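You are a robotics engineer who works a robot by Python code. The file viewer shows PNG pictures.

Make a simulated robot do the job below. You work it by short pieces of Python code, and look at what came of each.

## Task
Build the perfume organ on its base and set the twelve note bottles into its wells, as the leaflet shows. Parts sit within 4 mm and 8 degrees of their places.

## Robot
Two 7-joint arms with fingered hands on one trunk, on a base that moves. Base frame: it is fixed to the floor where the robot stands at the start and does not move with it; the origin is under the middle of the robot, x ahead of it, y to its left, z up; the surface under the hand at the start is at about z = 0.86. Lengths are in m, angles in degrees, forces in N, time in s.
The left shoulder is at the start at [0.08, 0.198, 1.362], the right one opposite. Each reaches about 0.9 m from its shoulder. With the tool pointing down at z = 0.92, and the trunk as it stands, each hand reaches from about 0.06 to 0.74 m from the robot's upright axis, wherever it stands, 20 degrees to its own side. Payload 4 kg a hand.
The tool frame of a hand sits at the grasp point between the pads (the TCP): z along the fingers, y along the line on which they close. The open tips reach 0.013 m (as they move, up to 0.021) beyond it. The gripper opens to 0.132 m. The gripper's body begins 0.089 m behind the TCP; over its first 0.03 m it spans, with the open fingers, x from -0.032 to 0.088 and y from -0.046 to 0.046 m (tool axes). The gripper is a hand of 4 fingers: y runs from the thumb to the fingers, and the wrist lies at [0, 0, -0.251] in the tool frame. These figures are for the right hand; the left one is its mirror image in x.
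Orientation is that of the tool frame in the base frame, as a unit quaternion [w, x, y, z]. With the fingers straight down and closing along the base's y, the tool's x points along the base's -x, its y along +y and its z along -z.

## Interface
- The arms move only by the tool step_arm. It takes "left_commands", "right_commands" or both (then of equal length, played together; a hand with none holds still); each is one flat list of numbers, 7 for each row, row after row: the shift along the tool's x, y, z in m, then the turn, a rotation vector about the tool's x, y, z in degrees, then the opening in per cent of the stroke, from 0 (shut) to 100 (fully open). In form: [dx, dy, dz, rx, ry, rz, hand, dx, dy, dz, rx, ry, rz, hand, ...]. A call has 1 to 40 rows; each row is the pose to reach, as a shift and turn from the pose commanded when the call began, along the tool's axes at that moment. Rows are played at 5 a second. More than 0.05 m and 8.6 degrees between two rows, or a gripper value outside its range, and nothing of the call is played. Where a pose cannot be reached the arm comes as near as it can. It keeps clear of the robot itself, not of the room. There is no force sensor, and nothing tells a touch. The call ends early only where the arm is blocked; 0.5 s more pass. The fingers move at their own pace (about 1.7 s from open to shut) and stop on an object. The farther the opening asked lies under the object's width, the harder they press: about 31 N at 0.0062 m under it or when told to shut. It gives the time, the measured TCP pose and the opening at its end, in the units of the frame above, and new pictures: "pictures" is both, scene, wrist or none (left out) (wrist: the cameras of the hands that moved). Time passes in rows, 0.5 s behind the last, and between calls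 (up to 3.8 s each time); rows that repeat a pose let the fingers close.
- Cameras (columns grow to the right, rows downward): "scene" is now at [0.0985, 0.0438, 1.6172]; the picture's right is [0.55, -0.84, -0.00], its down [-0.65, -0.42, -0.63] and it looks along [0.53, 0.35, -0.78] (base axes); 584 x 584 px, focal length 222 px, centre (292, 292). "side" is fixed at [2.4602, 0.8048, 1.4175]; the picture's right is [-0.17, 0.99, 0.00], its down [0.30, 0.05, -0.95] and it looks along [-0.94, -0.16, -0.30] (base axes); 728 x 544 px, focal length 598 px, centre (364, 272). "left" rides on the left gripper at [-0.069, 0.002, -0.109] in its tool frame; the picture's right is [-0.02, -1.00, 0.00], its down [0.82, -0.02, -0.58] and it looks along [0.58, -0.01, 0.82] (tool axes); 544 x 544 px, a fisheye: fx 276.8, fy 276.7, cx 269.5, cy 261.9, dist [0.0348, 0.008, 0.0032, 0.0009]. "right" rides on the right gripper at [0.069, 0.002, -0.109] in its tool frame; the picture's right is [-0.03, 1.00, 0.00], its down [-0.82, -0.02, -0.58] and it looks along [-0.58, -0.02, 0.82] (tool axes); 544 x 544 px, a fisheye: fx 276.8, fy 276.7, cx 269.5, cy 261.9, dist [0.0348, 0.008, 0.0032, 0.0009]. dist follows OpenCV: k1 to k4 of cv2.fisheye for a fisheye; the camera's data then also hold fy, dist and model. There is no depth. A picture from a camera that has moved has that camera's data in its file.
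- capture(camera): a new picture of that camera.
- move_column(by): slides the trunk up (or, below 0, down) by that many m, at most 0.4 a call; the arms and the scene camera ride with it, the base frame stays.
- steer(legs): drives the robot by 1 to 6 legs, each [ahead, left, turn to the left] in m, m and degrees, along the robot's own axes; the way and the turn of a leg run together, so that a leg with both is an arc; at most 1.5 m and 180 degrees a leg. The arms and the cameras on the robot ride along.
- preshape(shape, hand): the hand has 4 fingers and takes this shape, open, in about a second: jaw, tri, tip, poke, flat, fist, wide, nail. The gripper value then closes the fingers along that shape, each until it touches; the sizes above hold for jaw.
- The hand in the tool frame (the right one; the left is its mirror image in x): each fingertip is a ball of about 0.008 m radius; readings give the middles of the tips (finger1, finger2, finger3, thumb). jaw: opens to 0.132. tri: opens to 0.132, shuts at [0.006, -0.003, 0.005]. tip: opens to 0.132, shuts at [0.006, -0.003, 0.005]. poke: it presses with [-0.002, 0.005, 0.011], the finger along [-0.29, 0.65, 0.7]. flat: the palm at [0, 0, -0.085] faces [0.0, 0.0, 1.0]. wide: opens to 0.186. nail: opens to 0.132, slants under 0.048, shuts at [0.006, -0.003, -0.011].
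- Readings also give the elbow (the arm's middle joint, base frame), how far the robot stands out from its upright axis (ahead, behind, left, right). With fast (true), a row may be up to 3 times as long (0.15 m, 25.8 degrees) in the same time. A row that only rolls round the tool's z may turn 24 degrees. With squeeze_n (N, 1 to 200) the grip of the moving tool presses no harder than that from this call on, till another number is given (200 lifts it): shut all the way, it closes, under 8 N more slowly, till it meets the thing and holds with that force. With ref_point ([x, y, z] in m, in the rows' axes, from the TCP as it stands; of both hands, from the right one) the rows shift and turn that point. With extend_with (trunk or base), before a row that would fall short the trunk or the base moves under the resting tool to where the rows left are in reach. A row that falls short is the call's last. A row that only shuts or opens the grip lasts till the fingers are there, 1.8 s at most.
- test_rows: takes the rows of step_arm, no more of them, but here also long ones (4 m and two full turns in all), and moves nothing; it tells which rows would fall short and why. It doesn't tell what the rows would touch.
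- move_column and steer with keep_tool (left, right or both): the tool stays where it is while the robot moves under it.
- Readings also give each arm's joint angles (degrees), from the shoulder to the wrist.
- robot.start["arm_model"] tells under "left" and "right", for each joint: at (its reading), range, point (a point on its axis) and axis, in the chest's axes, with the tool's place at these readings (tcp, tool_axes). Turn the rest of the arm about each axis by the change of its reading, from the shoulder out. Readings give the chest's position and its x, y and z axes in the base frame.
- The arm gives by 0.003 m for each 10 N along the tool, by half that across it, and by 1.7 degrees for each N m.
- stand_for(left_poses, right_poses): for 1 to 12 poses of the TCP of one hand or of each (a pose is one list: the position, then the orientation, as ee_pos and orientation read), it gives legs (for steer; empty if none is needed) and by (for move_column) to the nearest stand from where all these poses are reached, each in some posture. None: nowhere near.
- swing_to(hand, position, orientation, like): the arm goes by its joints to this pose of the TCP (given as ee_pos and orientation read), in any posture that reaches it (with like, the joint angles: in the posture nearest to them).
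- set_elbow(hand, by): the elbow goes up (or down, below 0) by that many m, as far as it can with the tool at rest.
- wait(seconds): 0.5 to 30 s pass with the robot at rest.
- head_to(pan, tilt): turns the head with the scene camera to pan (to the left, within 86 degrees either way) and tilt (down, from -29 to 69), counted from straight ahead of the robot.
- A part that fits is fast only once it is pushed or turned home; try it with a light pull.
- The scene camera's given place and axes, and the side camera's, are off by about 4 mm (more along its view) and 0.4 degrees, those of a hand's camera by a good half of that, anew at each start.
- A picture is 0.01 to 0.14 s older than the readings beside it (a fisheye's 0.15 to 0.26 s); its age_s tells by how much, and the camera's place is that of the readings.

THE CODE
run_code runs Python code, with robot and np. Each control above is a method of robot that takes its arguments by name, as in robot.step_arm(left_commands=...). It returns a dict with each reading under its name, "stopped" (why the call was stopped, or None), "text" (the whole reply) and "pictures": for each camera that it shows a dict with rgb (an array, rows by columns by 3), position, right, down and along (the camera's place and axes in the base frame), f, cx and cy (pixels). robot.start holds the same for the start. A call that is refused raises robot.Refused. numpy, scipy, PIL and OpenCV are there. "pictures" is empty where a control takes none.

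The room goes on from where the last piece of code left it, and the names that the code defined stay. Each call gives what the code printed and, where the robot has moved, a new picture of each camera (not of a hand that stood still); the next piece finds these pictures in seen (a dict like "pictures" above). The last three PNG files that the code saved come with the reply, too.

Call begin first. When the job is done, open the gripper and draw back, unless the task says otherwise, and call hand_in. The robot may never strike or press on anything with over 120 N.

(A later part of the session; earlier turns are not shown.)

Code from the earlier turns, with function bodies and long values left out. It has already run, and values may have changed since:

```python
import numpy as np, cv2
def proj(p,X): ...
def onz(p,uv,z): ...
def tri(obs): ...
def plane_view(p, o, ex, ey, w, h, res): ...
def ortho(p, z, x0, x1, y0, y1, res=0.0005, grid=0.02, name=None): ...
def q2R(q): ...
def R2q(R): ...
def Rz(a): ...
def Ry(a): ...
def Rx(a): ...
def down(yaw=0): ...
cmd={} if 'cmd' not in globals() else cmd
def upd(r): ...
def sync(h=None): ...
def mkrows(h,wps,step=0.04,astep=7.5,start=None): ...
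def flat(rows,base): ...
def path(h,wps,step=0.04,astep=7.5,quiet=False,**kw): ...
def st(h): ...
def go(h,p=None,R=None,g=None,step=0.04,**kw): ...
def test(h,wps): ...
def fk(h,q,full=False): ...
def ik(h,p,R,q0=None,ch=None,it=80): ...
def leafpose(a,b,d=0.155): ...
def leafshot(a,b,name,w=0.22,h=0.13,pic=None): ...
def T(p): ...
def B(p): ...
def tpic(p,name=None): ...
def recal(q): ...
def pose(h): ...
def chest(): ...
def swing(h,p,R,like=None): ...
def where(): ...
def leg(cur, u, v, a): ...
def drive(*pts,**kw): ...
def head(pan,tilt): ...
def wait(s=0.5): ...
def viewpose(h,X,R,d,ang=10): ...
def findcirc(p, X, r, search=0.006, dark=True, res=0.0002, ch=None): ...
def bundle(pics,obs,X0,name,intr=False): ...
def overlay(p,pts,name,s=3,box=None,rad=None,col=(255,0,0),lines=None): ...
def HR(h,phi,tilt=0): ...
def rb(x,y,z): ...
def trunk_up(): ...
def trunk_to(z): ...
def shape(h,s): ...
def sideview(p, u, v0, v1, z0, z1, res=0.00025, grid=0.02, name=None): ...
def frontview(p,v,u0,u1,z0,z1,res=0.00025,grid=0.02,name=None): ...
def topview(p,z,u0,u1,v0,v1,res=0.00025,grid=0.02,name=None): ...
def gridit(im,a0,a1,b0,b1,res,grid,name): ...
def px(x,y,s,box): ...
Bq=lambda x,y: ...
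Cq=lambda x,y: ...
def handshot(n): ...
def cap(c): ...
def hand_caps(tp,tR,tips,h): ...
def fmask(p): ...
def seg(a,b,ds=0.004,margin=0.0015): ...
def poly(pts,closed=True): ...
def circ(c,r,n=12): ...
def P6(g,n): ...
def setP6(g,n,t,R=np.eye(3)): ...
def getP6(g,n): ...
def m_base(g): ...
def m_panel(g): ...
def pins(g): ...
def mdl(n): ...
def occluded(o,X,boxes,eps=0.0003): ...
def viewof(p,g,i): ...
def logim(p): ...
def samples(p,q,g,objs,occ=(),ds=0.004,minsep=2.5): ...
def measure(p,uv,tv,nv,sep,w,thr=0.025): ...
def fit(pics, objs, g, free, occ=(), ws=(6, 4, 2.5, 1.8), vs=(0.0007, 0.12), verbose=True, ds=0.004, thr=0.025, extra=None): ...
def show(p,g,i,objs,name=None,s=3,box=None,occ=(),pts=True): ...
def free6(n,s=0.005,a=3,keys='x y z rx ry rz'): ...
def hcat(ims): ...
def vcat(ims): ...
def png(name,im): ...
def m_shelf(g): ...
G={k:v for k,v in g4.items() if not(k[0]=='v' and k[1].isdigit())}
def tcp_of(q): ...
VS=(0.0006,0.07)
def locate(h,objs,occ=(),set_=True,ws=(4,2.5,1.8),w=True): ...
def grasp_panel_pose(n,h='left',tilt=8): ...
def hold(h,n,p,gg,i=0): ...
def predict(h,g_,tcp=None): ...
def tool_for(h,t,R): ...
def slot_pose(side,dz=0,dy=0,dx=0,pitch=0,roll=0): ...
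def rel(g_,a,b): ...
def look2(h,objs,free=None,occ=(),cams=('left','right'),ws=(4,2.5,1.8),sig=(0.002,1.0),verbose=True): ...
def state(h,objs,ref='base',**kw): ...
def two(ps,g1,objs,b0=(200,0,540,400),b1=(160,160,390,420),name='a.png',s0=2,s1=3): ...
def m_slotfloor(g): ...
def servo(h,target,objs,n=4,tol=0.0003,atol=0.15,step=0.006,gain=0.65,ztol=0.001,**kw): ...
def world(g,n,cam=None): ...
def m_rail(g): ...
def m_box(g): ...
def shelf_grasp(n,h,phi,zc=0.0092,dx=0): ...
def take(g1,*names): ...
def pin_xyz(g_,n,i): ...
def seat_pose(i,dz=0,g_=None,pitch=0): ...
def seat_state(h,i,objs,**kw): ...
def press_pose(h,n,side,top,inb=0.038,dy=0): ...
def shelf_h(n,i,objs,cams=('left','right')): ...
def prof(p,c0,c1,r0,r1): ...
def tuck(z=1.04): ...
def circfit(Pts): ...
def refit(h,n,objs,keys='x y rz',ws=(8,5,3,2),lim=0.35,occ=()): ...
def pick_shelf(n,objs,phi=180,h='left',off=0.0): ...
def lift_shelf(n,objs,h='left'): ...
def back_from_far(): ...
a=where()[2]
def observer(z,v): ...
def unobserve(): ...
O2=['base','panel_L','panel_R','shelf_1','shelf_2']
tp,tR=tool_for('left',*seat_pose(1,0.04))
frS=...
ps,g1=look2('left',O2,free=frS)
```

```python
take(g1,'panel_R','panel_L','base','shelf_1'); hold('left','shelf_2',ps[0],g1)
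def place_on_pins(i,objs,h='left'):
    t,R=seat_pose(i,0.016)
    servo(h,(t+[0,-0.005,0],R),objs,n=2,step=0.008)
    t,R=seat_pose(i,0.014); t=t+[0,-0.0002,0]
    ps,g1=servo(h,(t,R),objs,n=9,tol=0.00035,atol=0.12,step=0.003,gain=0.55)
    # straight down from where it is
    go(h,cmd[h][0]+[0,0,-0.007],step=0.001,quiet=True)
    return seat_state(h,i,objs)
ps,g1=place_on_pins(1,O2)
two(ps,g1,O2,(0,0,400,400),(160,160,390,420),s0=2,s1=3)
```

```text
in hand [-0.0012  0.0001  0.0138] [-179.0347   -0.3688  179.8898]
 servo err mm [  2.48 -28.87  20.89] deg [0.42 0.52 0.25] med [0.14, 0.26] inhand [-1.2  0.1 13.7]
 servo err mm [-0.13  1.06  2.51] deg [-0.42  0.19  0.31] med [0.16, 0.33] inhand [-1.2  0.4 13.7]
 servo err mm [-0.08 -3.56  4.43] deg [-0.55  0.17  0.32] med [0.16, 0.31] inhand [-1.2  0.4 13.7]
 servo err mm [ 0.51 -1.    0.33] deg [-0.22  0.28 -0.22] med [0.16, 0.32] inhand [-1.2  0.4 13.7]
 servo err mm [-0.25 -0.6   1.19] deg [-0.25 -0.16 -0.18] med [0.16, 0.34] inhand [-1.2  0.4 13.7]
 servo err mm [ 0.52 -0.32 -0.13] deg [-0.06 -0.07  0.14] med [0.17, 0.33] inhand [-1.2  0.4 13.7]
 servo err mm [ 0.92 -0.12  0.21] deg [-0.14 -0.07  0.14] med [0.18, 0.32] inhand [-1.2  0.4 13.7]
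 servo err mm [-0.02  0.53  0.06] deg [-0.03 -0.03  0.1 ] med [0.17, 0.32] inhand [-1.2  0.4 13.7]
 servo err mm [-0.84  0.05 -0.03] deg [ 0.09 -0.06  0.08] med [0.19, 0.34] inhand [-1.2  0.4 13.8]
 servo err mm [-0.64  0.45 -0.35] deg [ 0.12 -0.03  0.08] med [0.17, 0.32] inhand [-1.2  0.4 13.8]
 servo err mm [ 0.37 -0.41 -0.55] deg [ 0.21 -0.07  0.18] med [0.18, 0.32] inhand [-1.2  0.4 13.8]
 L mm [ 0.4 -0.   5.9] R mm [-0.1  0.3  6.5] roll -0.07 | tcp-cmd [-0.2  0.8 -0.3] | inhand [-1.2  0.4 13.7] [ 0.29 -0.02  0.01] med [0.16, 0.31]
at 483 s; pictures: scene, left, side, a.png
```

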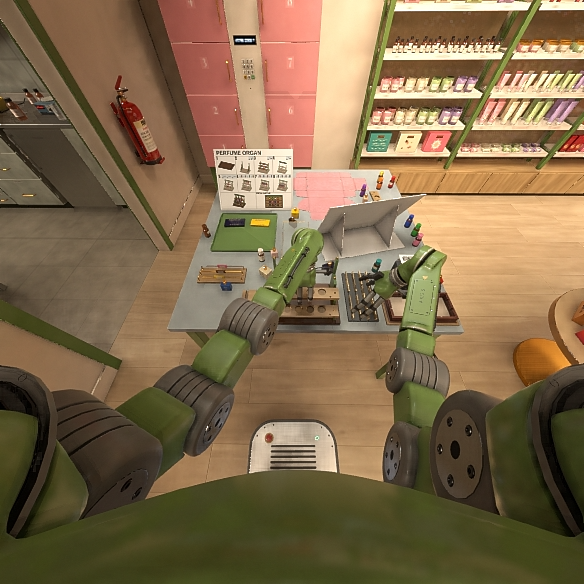

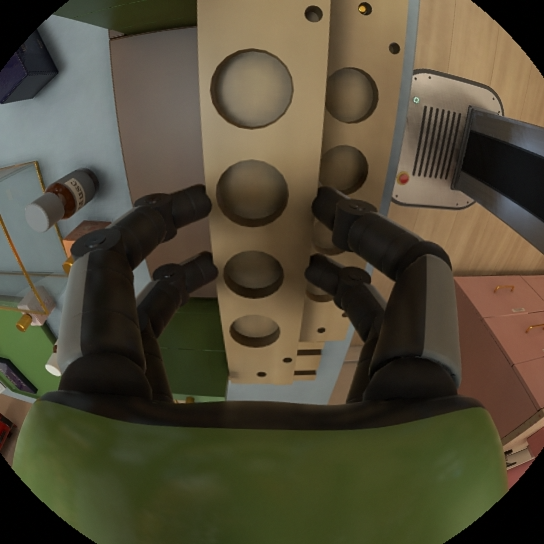

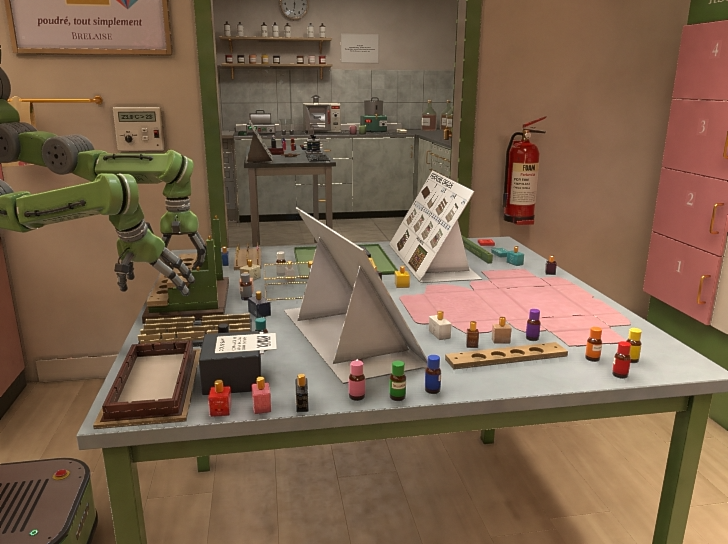

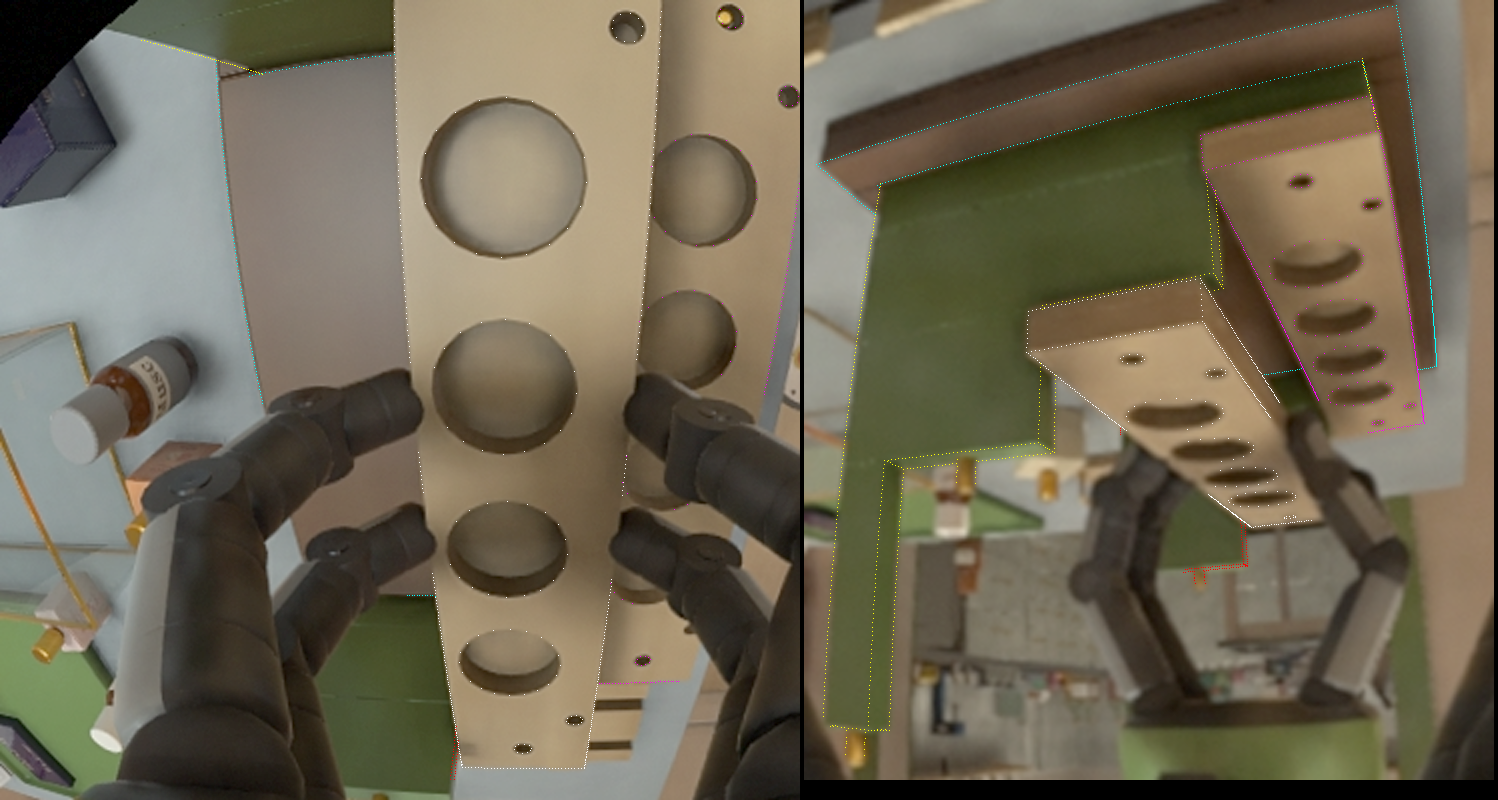

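```python
def press_release(i,objs,n,h='left',gopen=50):
    go(h,cmd[h][0]+[0,0,-0.005],step=0.001,quiet=True); seat_state(h,i,objs)
    go(h,cmd[h][0]+[0,0,-0.0045],step=0.001,quiet=True); ps,g1=seat_state(h,i,objs)
    assert max(seat_state.e[0][2],seat_state.e[1][2])<0.003
    go(h,cmd[h][0]+[0,0,0.003],step=0.002,quiet=True)
    go(h,g=gopen,quiet=True); take(g1,n)
    p0,R0=cmd[h]; path(h,[(p0+[0,0,0.025],None,None,0.008),(p0+[0,-0.03,0.05],None,None,0.02)],quiet=True)
    ps,g1=shelf_h(n,i,objs); take(g1,n); return ps,g1
ps,g1=press_release(1,O2,'shelf_2')
two(ps,g1,O2,(0,0,480,400),(160,160,390,420),s0=2,s1=2)
```

```text
L mm [ 1.1 -1.   2.5] R mm [ 0.5 -0.7  2.7] roll -0.18 | tcp-cmd [ 0.4 -0.2  1.1] | inhand [-1.2  0.4 13.7] [ 0.41 -0.05  0.02] med [0.17, 0.33]
 L mm [ 0.8 -0.5  2.5] R mm [ 0.2 -0.6  1.7] roll 0.22 | tcp-cmd [0.2 0.  4.7] | inhand [-1.1  0.4 13.3] [ 0.2   0.13 -0.05] med [0.14, 0.35]
  L [0.2 0.4 1.9] R [-0.4 -0.   1.4] roll 0.05 [('left', array([-2.1, -1. ,  1.5])), ('right', array([ 3.6, -1.9, -1. ]))] [0.18, 0.37]
at 491 s; pictures: scene, left, side, a.png
```

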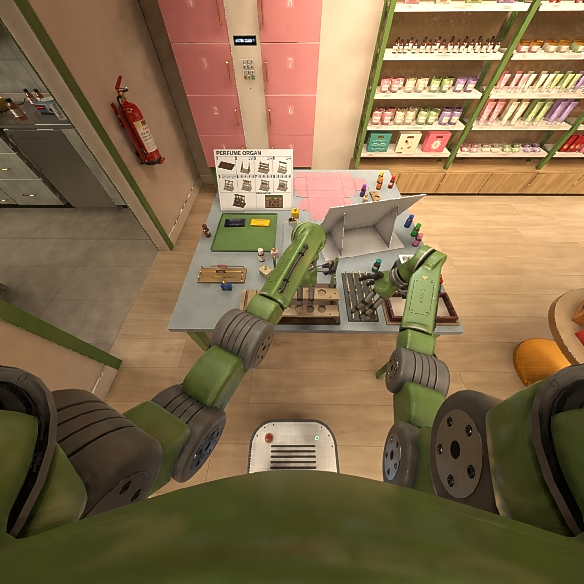

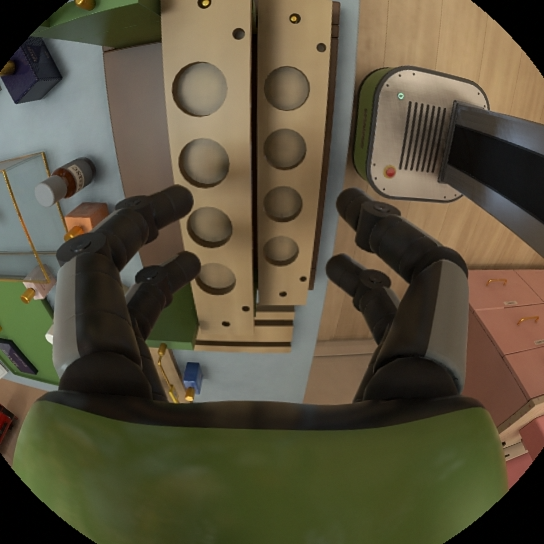

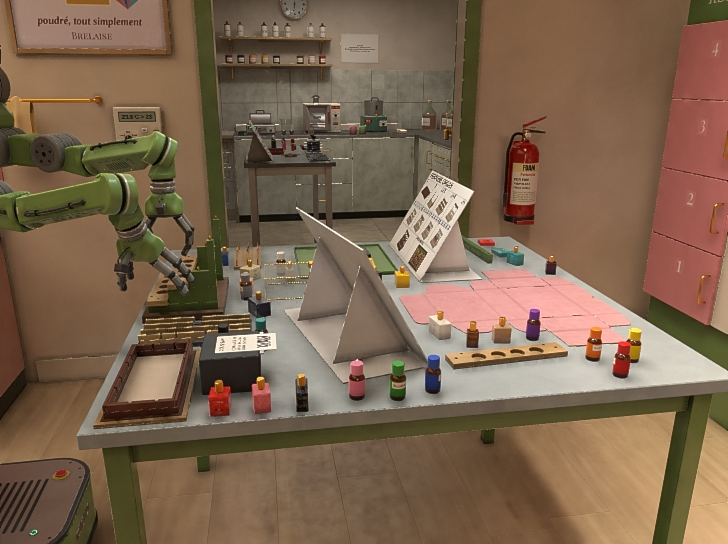

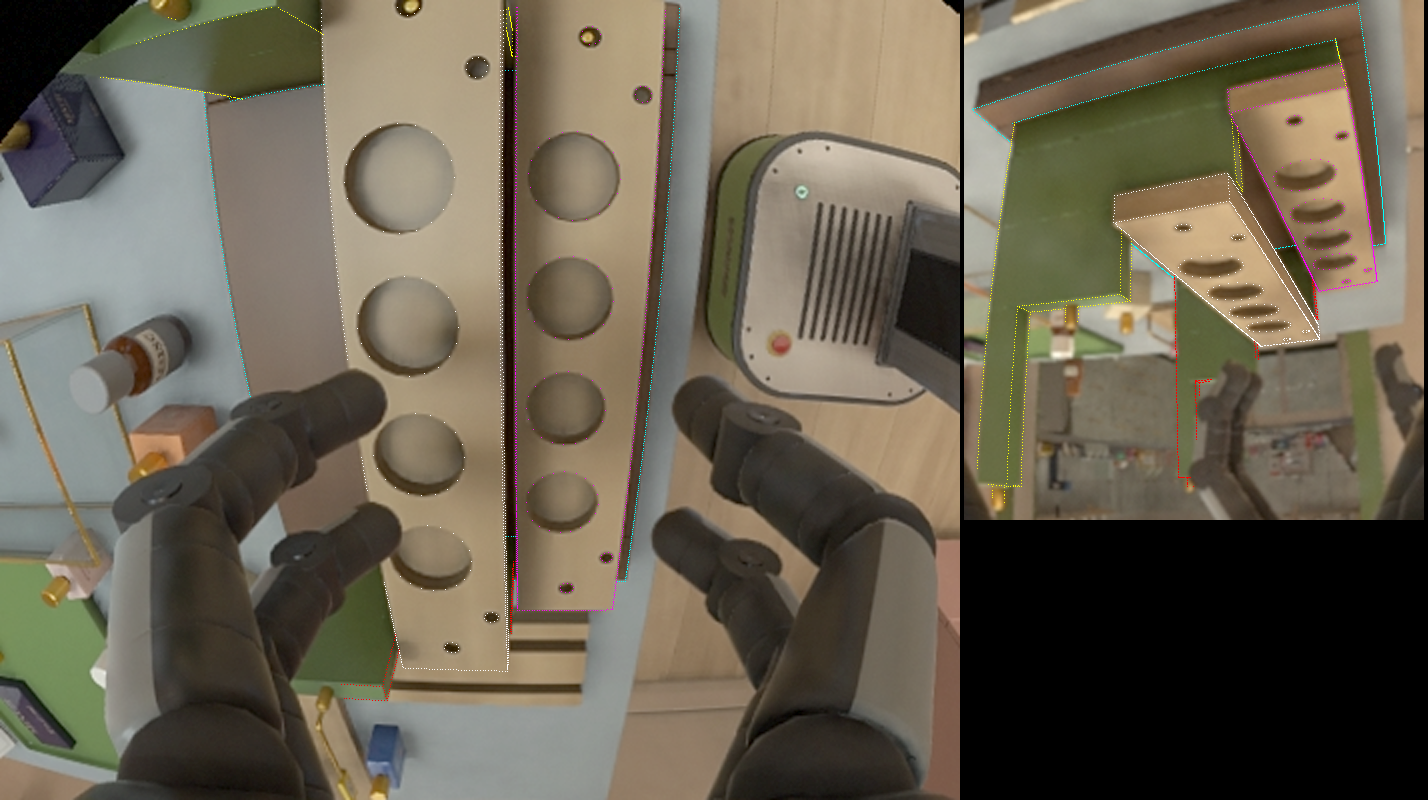

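```python
def to_far(v=0.60):
    drive((1.45,-0.89,90),(2.02,-0.82,100),(2.06,-0.55,100),(2.07,0.35,100),(2.10,v,180))
unobserve()
go('left',[1.0,-0.42,1.04],None,quiet=True)
tuck()
to_far()
FS=[]
for p,R in [([1.56,0.42,1.0],HR('left',150,0)),([1.505,0.42,0.985],HR('left',93.5,0))]:
    go('left',p,R,g=41); wait(); FS.append(cap('left'))
g1=fit(FS,['shelf_3'],G,free6('shelf_3',0.003,1,'x y rz'),vs=VS)
png('a.png',hcat([topview(FS[0],z,1.38,1.56,0.33,0.53,0.0004,0.02) for z in (0.86,0.90)]+[topview(FS[1],0.86,1.38,1.56,0.33,0.53,0.0004,0.02)]))
```

```text
robot [ 1.448 -0.89  89.6  ] out [0.497, 0.275, 0.3, 0.305]
robot [  2.026  -0.821 100.1  ] out [0.496, 0.275, 0.299, 0.306]
robot [  2.063  -0.552 100.1  ] out [0.498, 0.275, 0.298, 0.307]
robot [  2.046   0.389 101.9  ] out [0.495, 0.275, 0.298, 0.307]
robot [   2.104    0.6   -179.9  ] out [0.497, 0.275, 0.297, 0.308]
left at [1.5614 0.4176 0.9994] err mm [ 1.4 -2.4 -0.6] deg [ 0.2 -0.4  0. ] w 0.0532 q [-1.8, 1.0, 53.3, 53.5, 52.7, -138.0, -65.7]
left at [1.5055 0.4197 0.9861] err mm [ 0.5 -0.3  1.1] deg [ 0.  -0.4 -0.1] w 0.0534 q [-1.9, 20.3, 32.6, 50.9, 47.7, -131.1, -127.1]
n [213, 249] med|r| [0.11, 0.13]
shelf_3.x 1505.8(0.5)  shelf_3.y 419.8(0.5)  shelf_3.rz -86.50(0.07)
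at 526 s; pictures: scene, right, left, side, a.png
```

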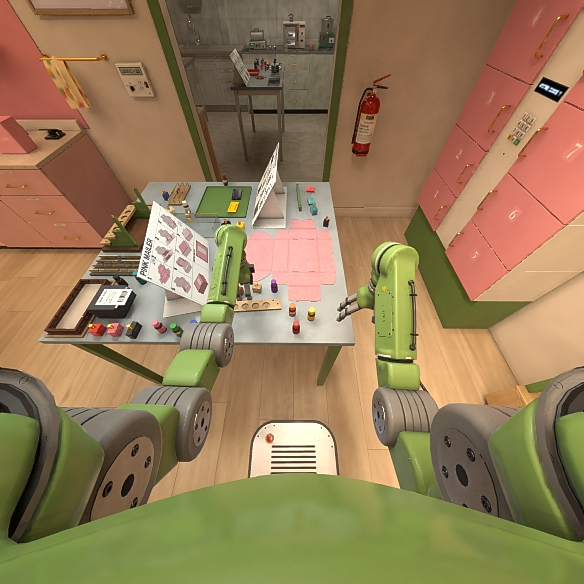

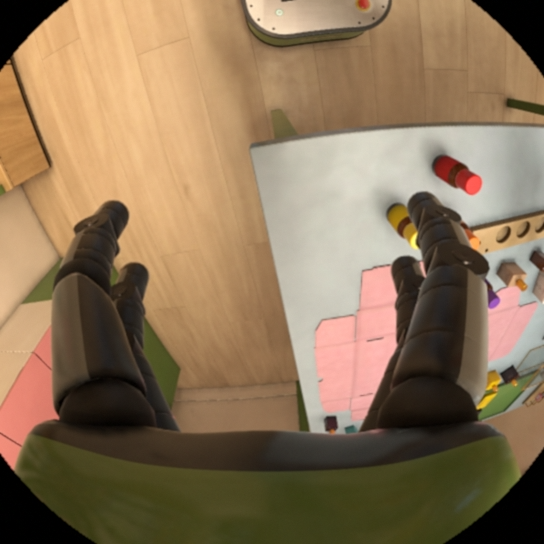

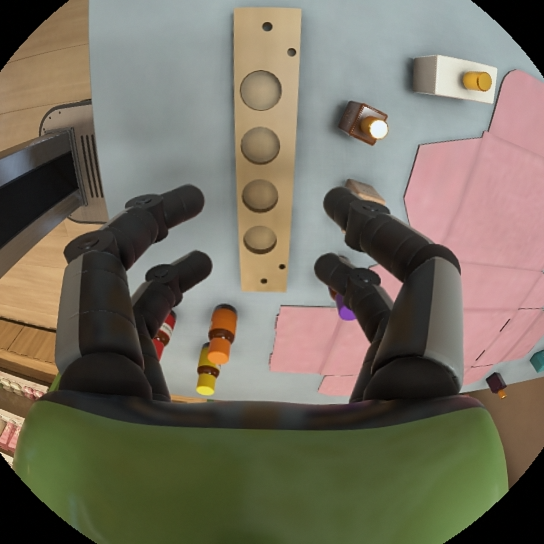

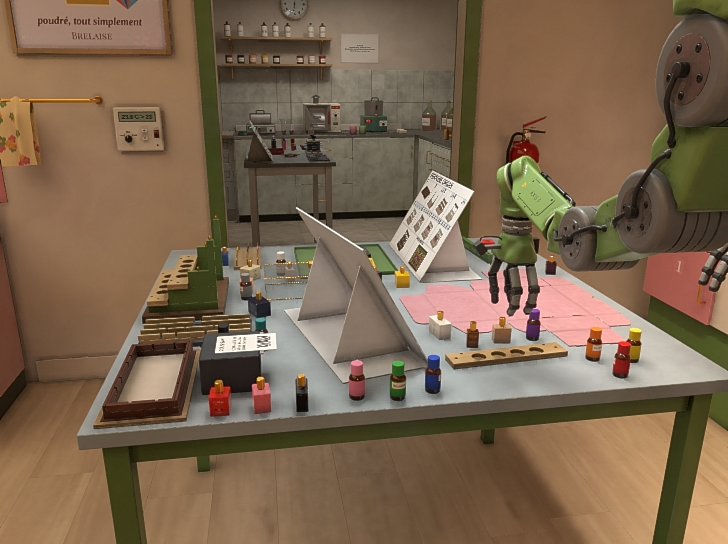

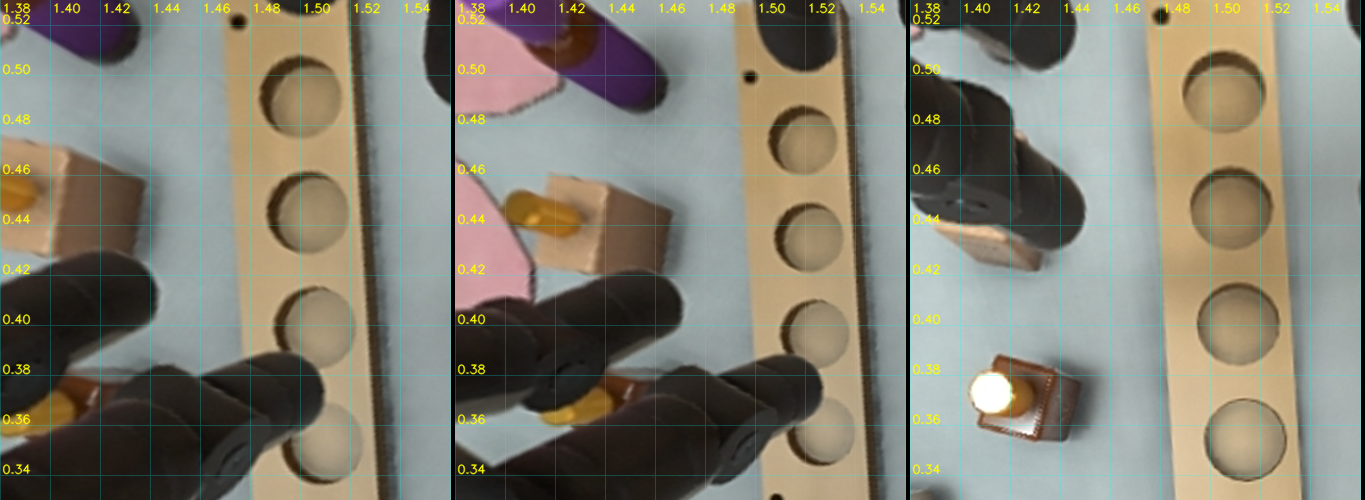

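```python
take(g1,'shelf_3')
pick_shelf('shelf_3',['shelf_3'],off=0.001)
```

```text
refit shelf_3 moved mm/deg [ 0.4 -0.1  0.   0.   0.   0. ] n 245 med 0.12 inl 0.98 tcp-cmd [0.9 1.6 1.8]
 refit shelf_3 moved mm/deg [ 1.  -0.1  0.   0.   0.   0. ] n 237 med 0.12 inl 0.97 tcp-cmd [ 2.2 -2.4 -0.7]
 refit shelf_3 moved mm/deg [-1.3 -0.7  0.   0.   0.  -0.1] n 223 med 0.13 inl 0.96 tcp-cmd [-1.6  1.  -0.8]
 refit shelf_3 moved mm/deg [-0.6  0.5  0.   0.   0.   0.1] n 215 med 0.13 inl 0.95 tcp-cmd [-1.9  0.3  0.6]
tcp - grasp [-0.3029 -0.0744 -0.0576]
at 532 s; pictures: scene, left, side, a.png
```

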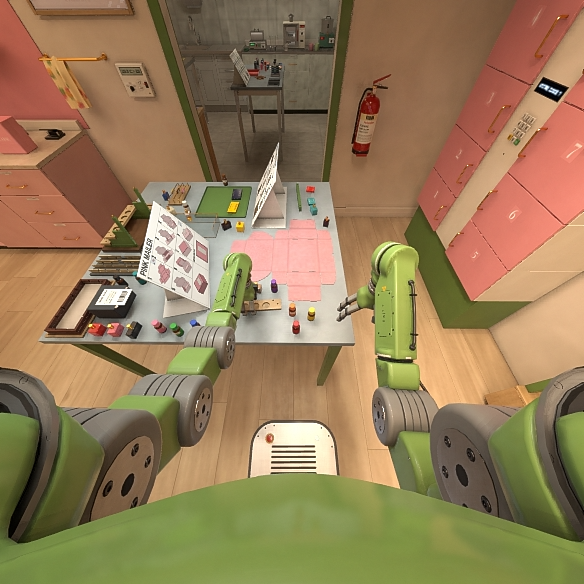

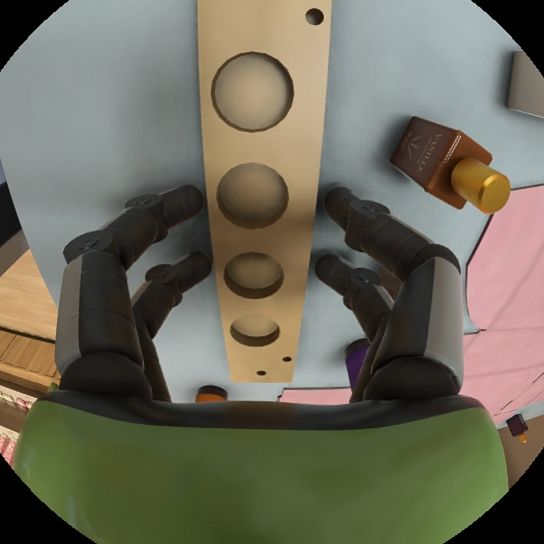

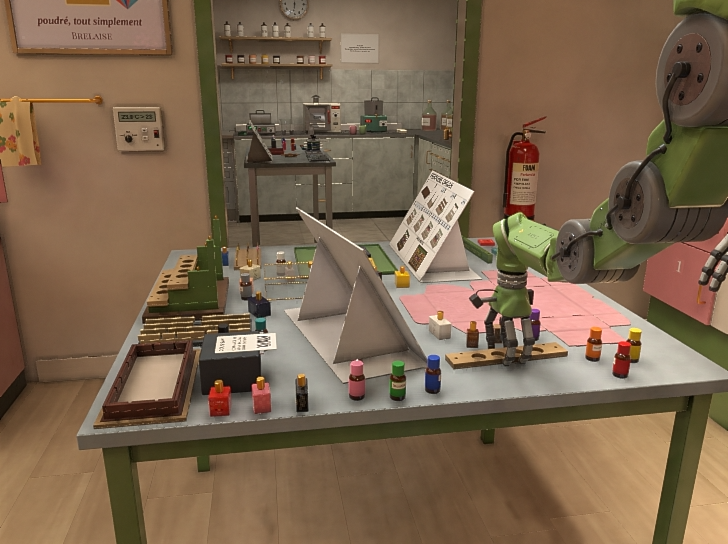

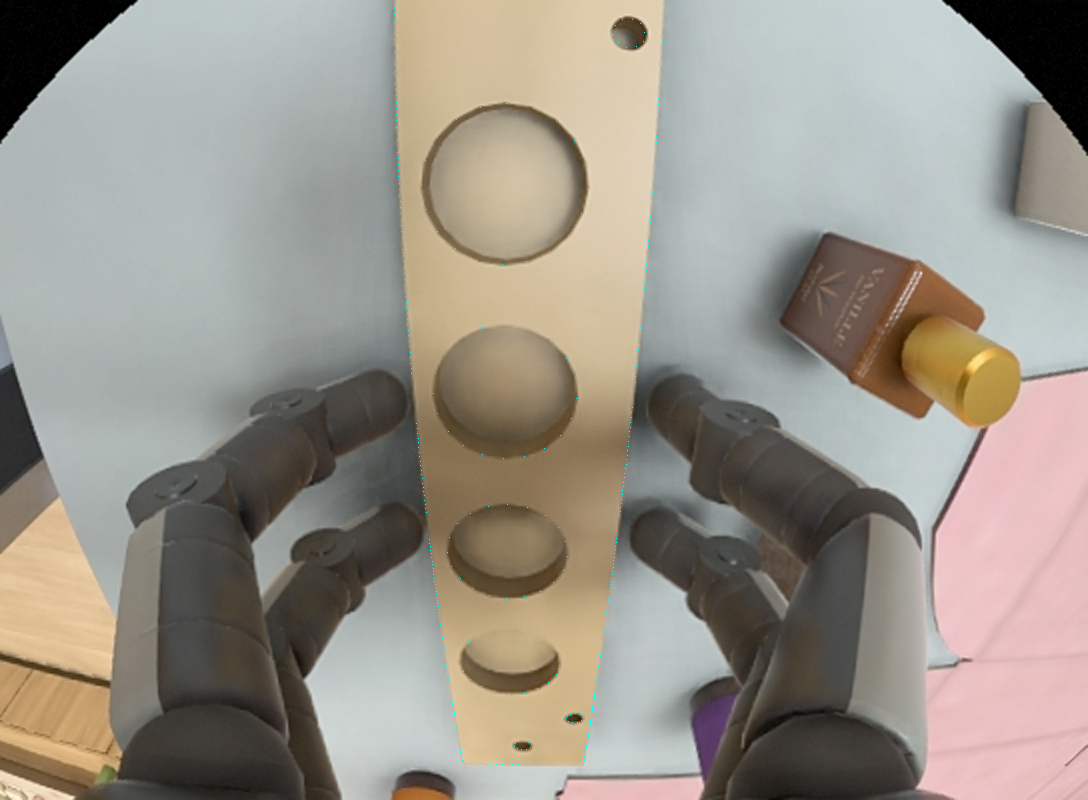

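```python
lift_shelf('shelf_3',['shelf_3'])
a=where()[2]
path('left',[(rb(0.45,0.17,1.03),HR('left',a-80,0)),(None,HR('left',a,0)),(None,HR('left',a+90,0))],step=0.02,astep=6)
trunk_up()
back_from_far()
observer(1.02,-0.275)
O3=['base','panel_L','panel_R','shelf_1','shelf_2','shelf_3']
tp,tR=tool_for('left',*seat_pose(2,0.035))
path('left',[([tp[0],-0.40,1.035],tR),(tp+[0,-0.035,0.0],tR)],step=0.025)
frS={**free6('panel_R',0.0005,0.6,'x y ry rz'),**free6('panel_L',0.0005,0.6,'x y ry rz'),**free6('base',0.0007,0.2,'x y rz'),**free6('shelf_1',0.0007,0.3),**free6('shelf_2',0.0007,0.3)}
ps,g1=look2('left',O3,free=frS)
for i in (2,): print(pin_xyz(g1,'panel_L',i)-pin_xyz(G,'panel_L',i),pin_xyz(g1,'panel_R',i)-pin_xyz(G,'panel_R',i),np.linalg.norm(pin_xyz(g1,'panel_L',i)-pin_xyz(g1,'panel_R',i)))
two(ps,g1,O3,(0,0,400,400),(60,60,400,420),s0=2,s1=2)
```

```text
left at [1.5053 0.419  0.8739] err mm [ 0.3 -0.2  0.1] deg [-0.  -0.1 -0.1] w 0.0437 q [-1.7, 26.8, 15.5, 44.4, 33.6, -105.1, -141.8]
in hand [0.0001 0.0004 0.0136] [179.8637   0.2223 179.9055]
left at [1.5087 0.4166 0.9728] err mm [ 3.7 -2.6 -1. ] deg [-0.1  0.2  0. ] w 0.0428 q [-1.5, 19.2, 31.5, 52.9, 47.2, -129.7, -128.3]
in hand [0.0002 0.0004 0.0137] [179.9546  -0.0446 179.8725]
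left at [1.6565 0.4292 1.0294] err mm [ 2.4  0.5 -0.6] deg [-0.   0.3  0.1] w 0.0429 q [-4.2, -34.8, 94.6, 49.1, 53.5, -139.5, 57.9]
robot [  2.083   0.452 111.7  ] out [0.515, 0.275, 0.275, 0.307]
robot [ 2.046 -0.562 98.6  ] out [0.513, 0.275, 0.275, 0.306]
robot [  2.022  -0.821 100.1  ] out [0.519, 0.275, 0.275, 0.308]
robot [ 1.457 -0.884 90.1  ] out [0.515, 0.275, 0.275, 0.309]
robot [ 0.992 -0.877 90.3  ] out [0.515, 0.275, 0.275, 0.309]
right at [ 1.2393 -0.2764  1.0236] err mm [-0.7 -1.4  3.6] deg [0.2 0.1 0.1] w 0.1316 q [19.0, 8.9, 54.3, 40.0, 164.3, 125.7, -37.0]
left at [ 1.0383 -0.2704  1.024 ] err mm [-1.8 -3.2 -3.5] deg [-0.1 -0.1 -0.2] w 0.0423 q [-25.2, 33.7, 45.1, 19.2, 41.4, -120.8, 65.3]
n [383, 643] med|r| [0.13, 0.25]
shelf_3.x 1038.7(0.3)  shelf_3.y -269.4(0.3)  shelf_3.z 1012.2(0.2)  shelf_3.rx 0.45(0.39)  shelf_3.ry 0.05(0.09)  shelf_3.rz -1.14(0.07)  panel_R.x 1154.5(0.4)  panel_R.y -275.4(0.3)  panel_R.ry 0.23(0.14)  panel_R.rz -1.04(0.28)  panel_L.x 923.9(0.5)  panel_L.y -271.7(0.3)  panel_L.ry 0.57(0.36)  panel_L.rz -0.68(0.53)  base.x 1039.1(0.3)  base.y -273.2(0.3)  base.rz -0.79(0.09)  shelf_1.x 1038.5(0.3)  shelf_1.y -332.3(0.3)  shelf_1.z 900.3(0.3)  shelf_1.rx 0.70(0.29)  shelf_1.ry 0.09(0.13)  shelf_1.rz -0.89(0.12)  shelf_2.x 1039.3(0.6)  shelf_2.y -280.9(0.3)  shelf_2.z 940.3(0.4)  shelf_2.rx 0.03(0.29)  shelf_2.ry 0.18(0.16)  shelf_2.rz -1.00(0.16)
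[ 0.0009  0.0001 -0.    ] [ 0.0003  0.     -0.    ] 0.23024061659056771
at 571 s; pictures: scene, right, left, side, a.png
```

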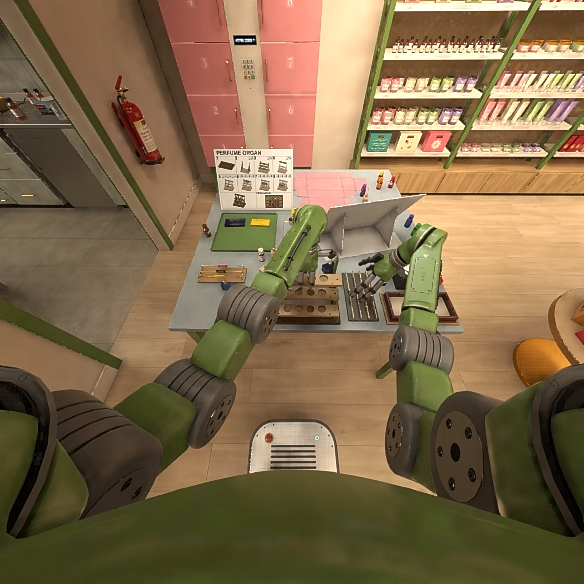

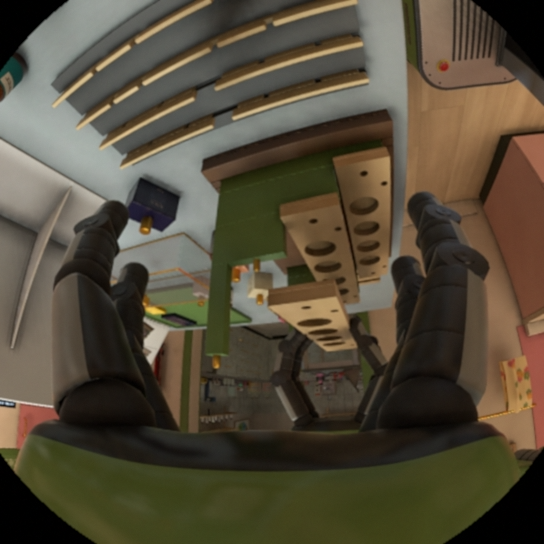

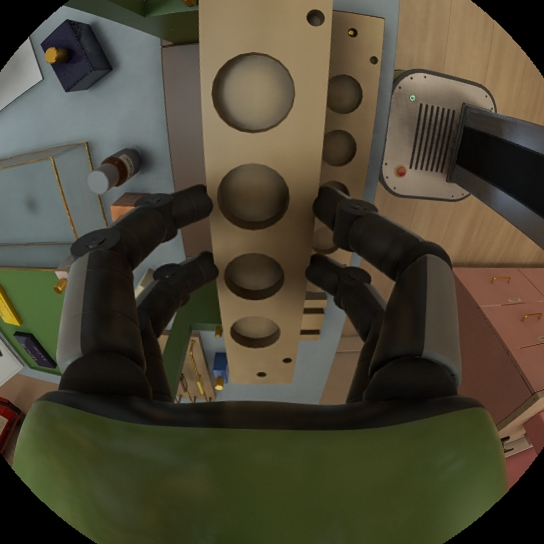

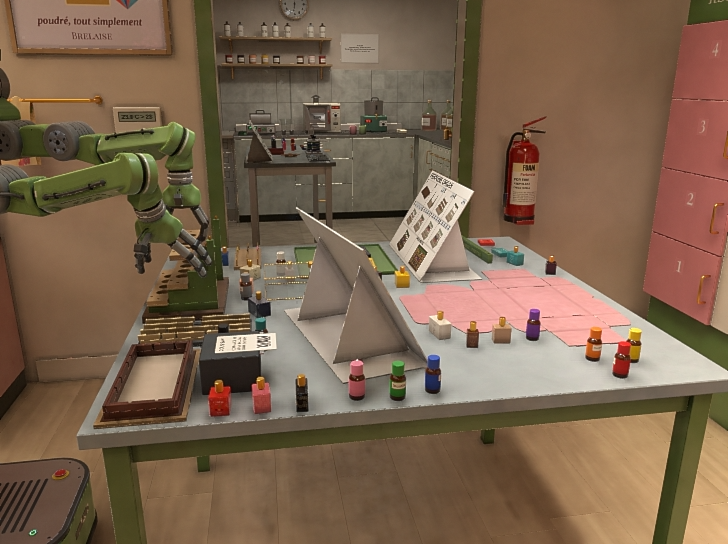

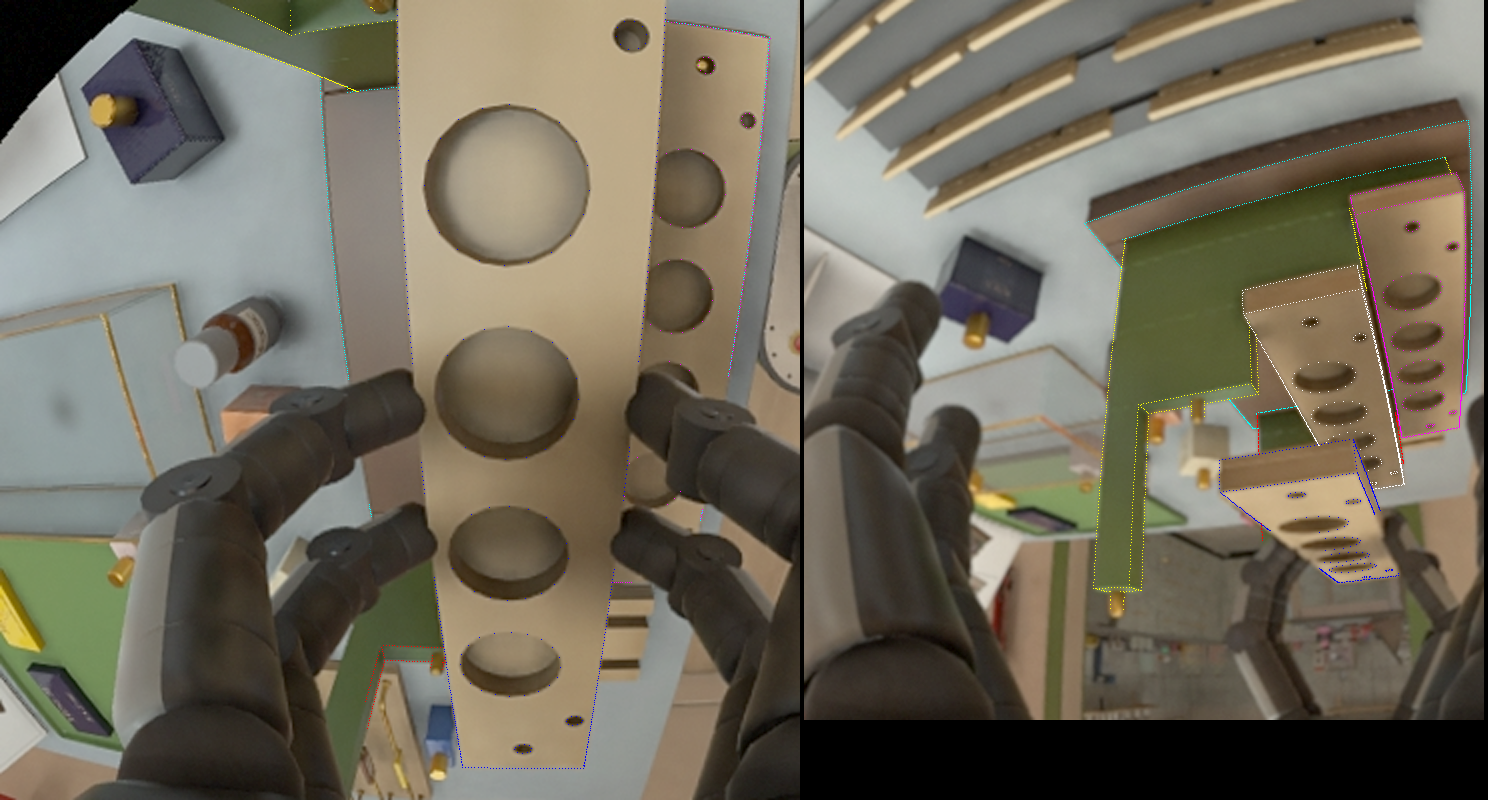

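```python
take(g1,'panel_R','panel_L','base','shelf_1','shelf_2'); hold('left','shelf_3',ps[0],g1)
drive((1.0,-0.835,90),keep_tool='both')
ps,g1=place_on_pins(2,O3)
two(ps,g1,O3,(0,0,400,400),(160,160,390,420),s0=2,s1=3)
```

```text
in hand [0.0002 0.0001 0.0138] [-179.5134   -0.1108 -179.8742]
robot [ 1.    -0.829 89.7  ] out [0.642, 0.275, 0.287, 0.406]
 servo err mm [ -0.51 -32.38  17.5 ] deg [ 0.57  0.01 -0.26] med [0.14, 0.24] inhand [ 0.2  0.1 13.8]
 servo err mm [-1.11  0.74  0.2 ] deg [ 0.64  0.13 -0.35] med [0.2, 0.25] inhand [ 0.2  0.2 13.7]
 servo err mm [-1.08 -3.75  2.17] deg [ 0.68  0.14 -0.35] med [0.2, 0.25] inhand [ 0.2  0.2 13.7]
 servo err mm [-0.03 -0.32  0.37] deg [ 0.1   0.   -0.02] med [0.22, 0.27] inhand [ 0.2  0.2 13.7]
 L mm [1.3 0.9 7.2] R mm [1.  0.6 7.8] roll 0.1 | tcp-cmd [1.2 1.3 0.1] | inhand [ 0.2  0.2 13.7] [ 0.02 -0.01  0.02] med [0.19, 0.27]
at 579 s; pictures: scene, left, side, a.png
```

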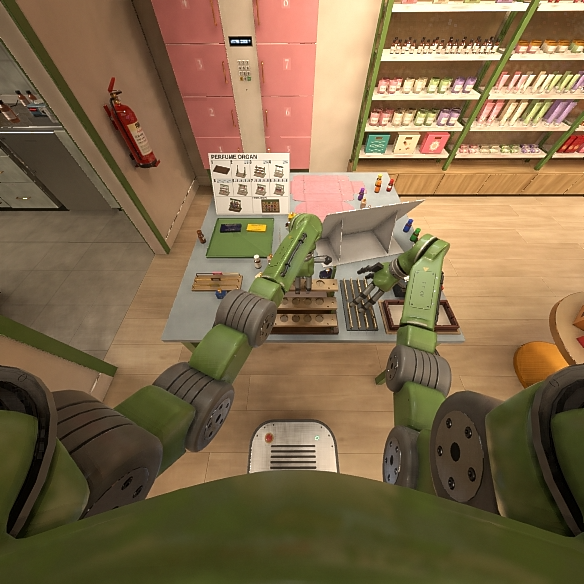

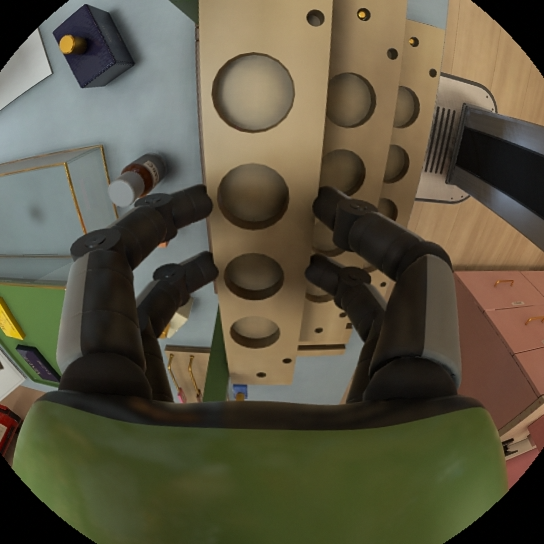

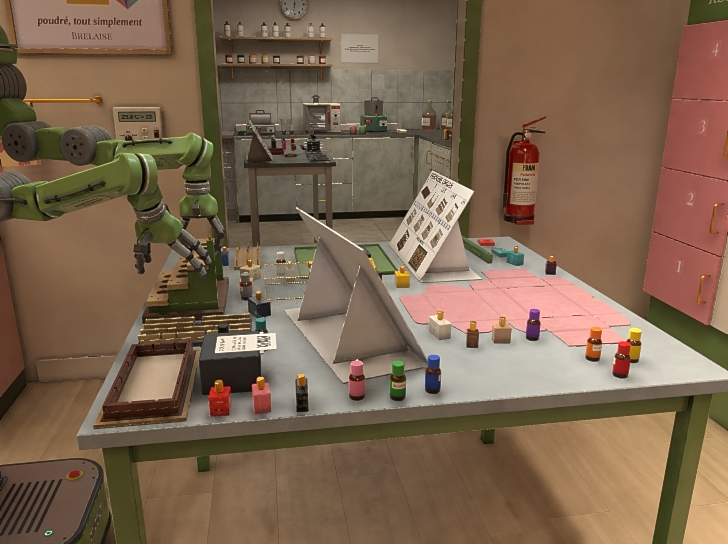

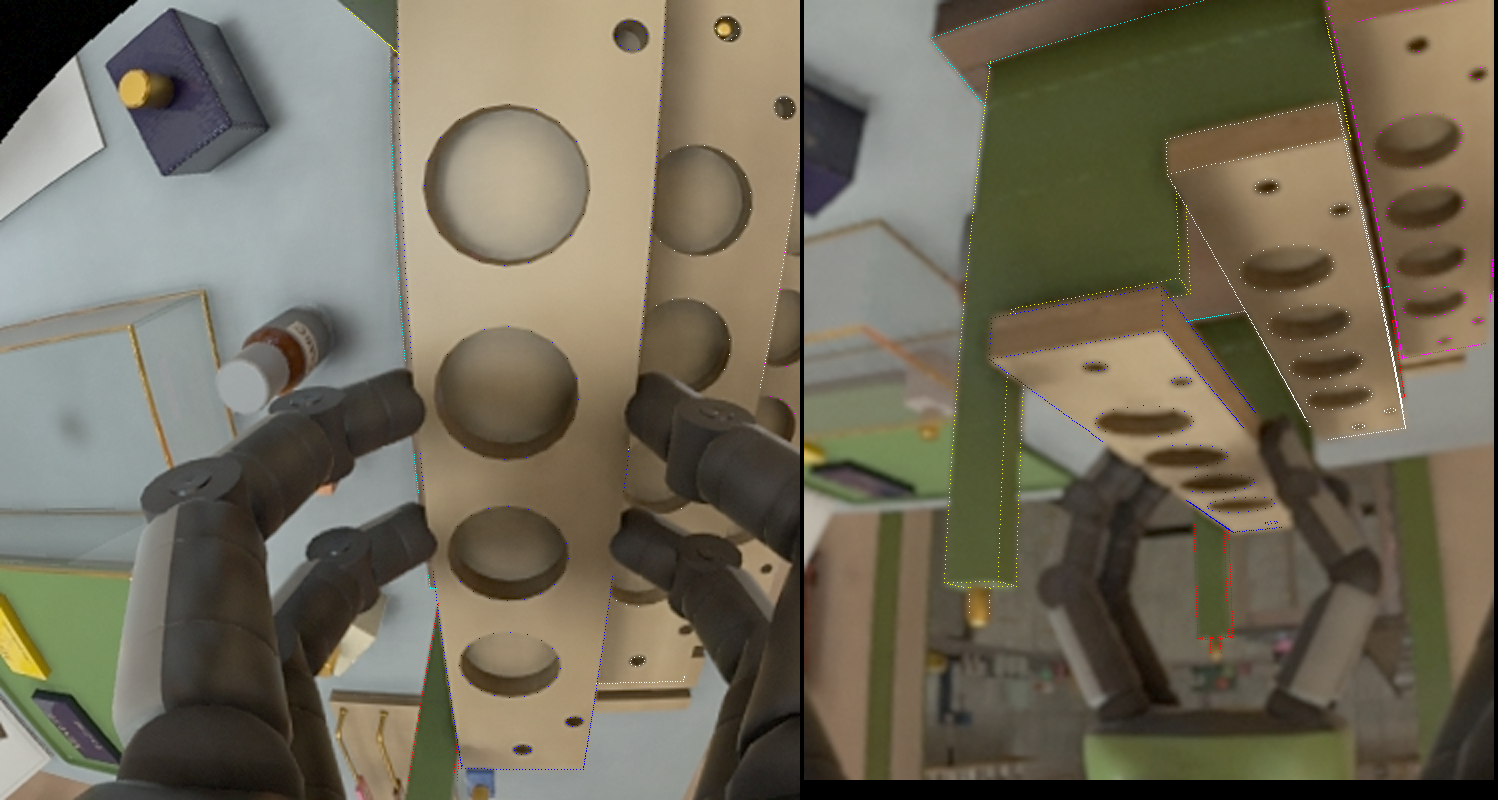

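```python
go('left',cmd['left'][0]+[-0.0009,-0.0006,-0.001],step=0.001,quiet=True)
ps,g1=press_release(2,O3,'shelf_3')
two(ps,g1,O3,(0,0,480,400),(160,160,390,420),s0=2,s1=2)
```

```text
L mm [-0.4 -0.2  1.7] R mm [-0.6 -0.4  1.4] roll 0.12 | tcp-cmd [0.5 0.8 0.1] | inhand [ 0.2  0.2 13.7] [0.02 0.11 0.02] med [0.18, 0.29]
 L mm [-0.3 -0.   1.8] R mm [-0.6 -0.2  1.3] roll 0.25 | tcp-cmd [0.5 1.3 4. ] | inhand [ 0.3 -0.1 13. ] [ 0.08  0.32 -0.05] med [0.18, 0.27]
  L [-0.3 -0.1  1.9] R [-0.6  0.3  1.2] roll 0.43 [('left', array([0.9, 0.1, 0.8])), ('right', array([-0.6,  0.3, -0. ]))] [0.22, 0.31]
at 588 s; pictures: scene, left, side, a.png
```

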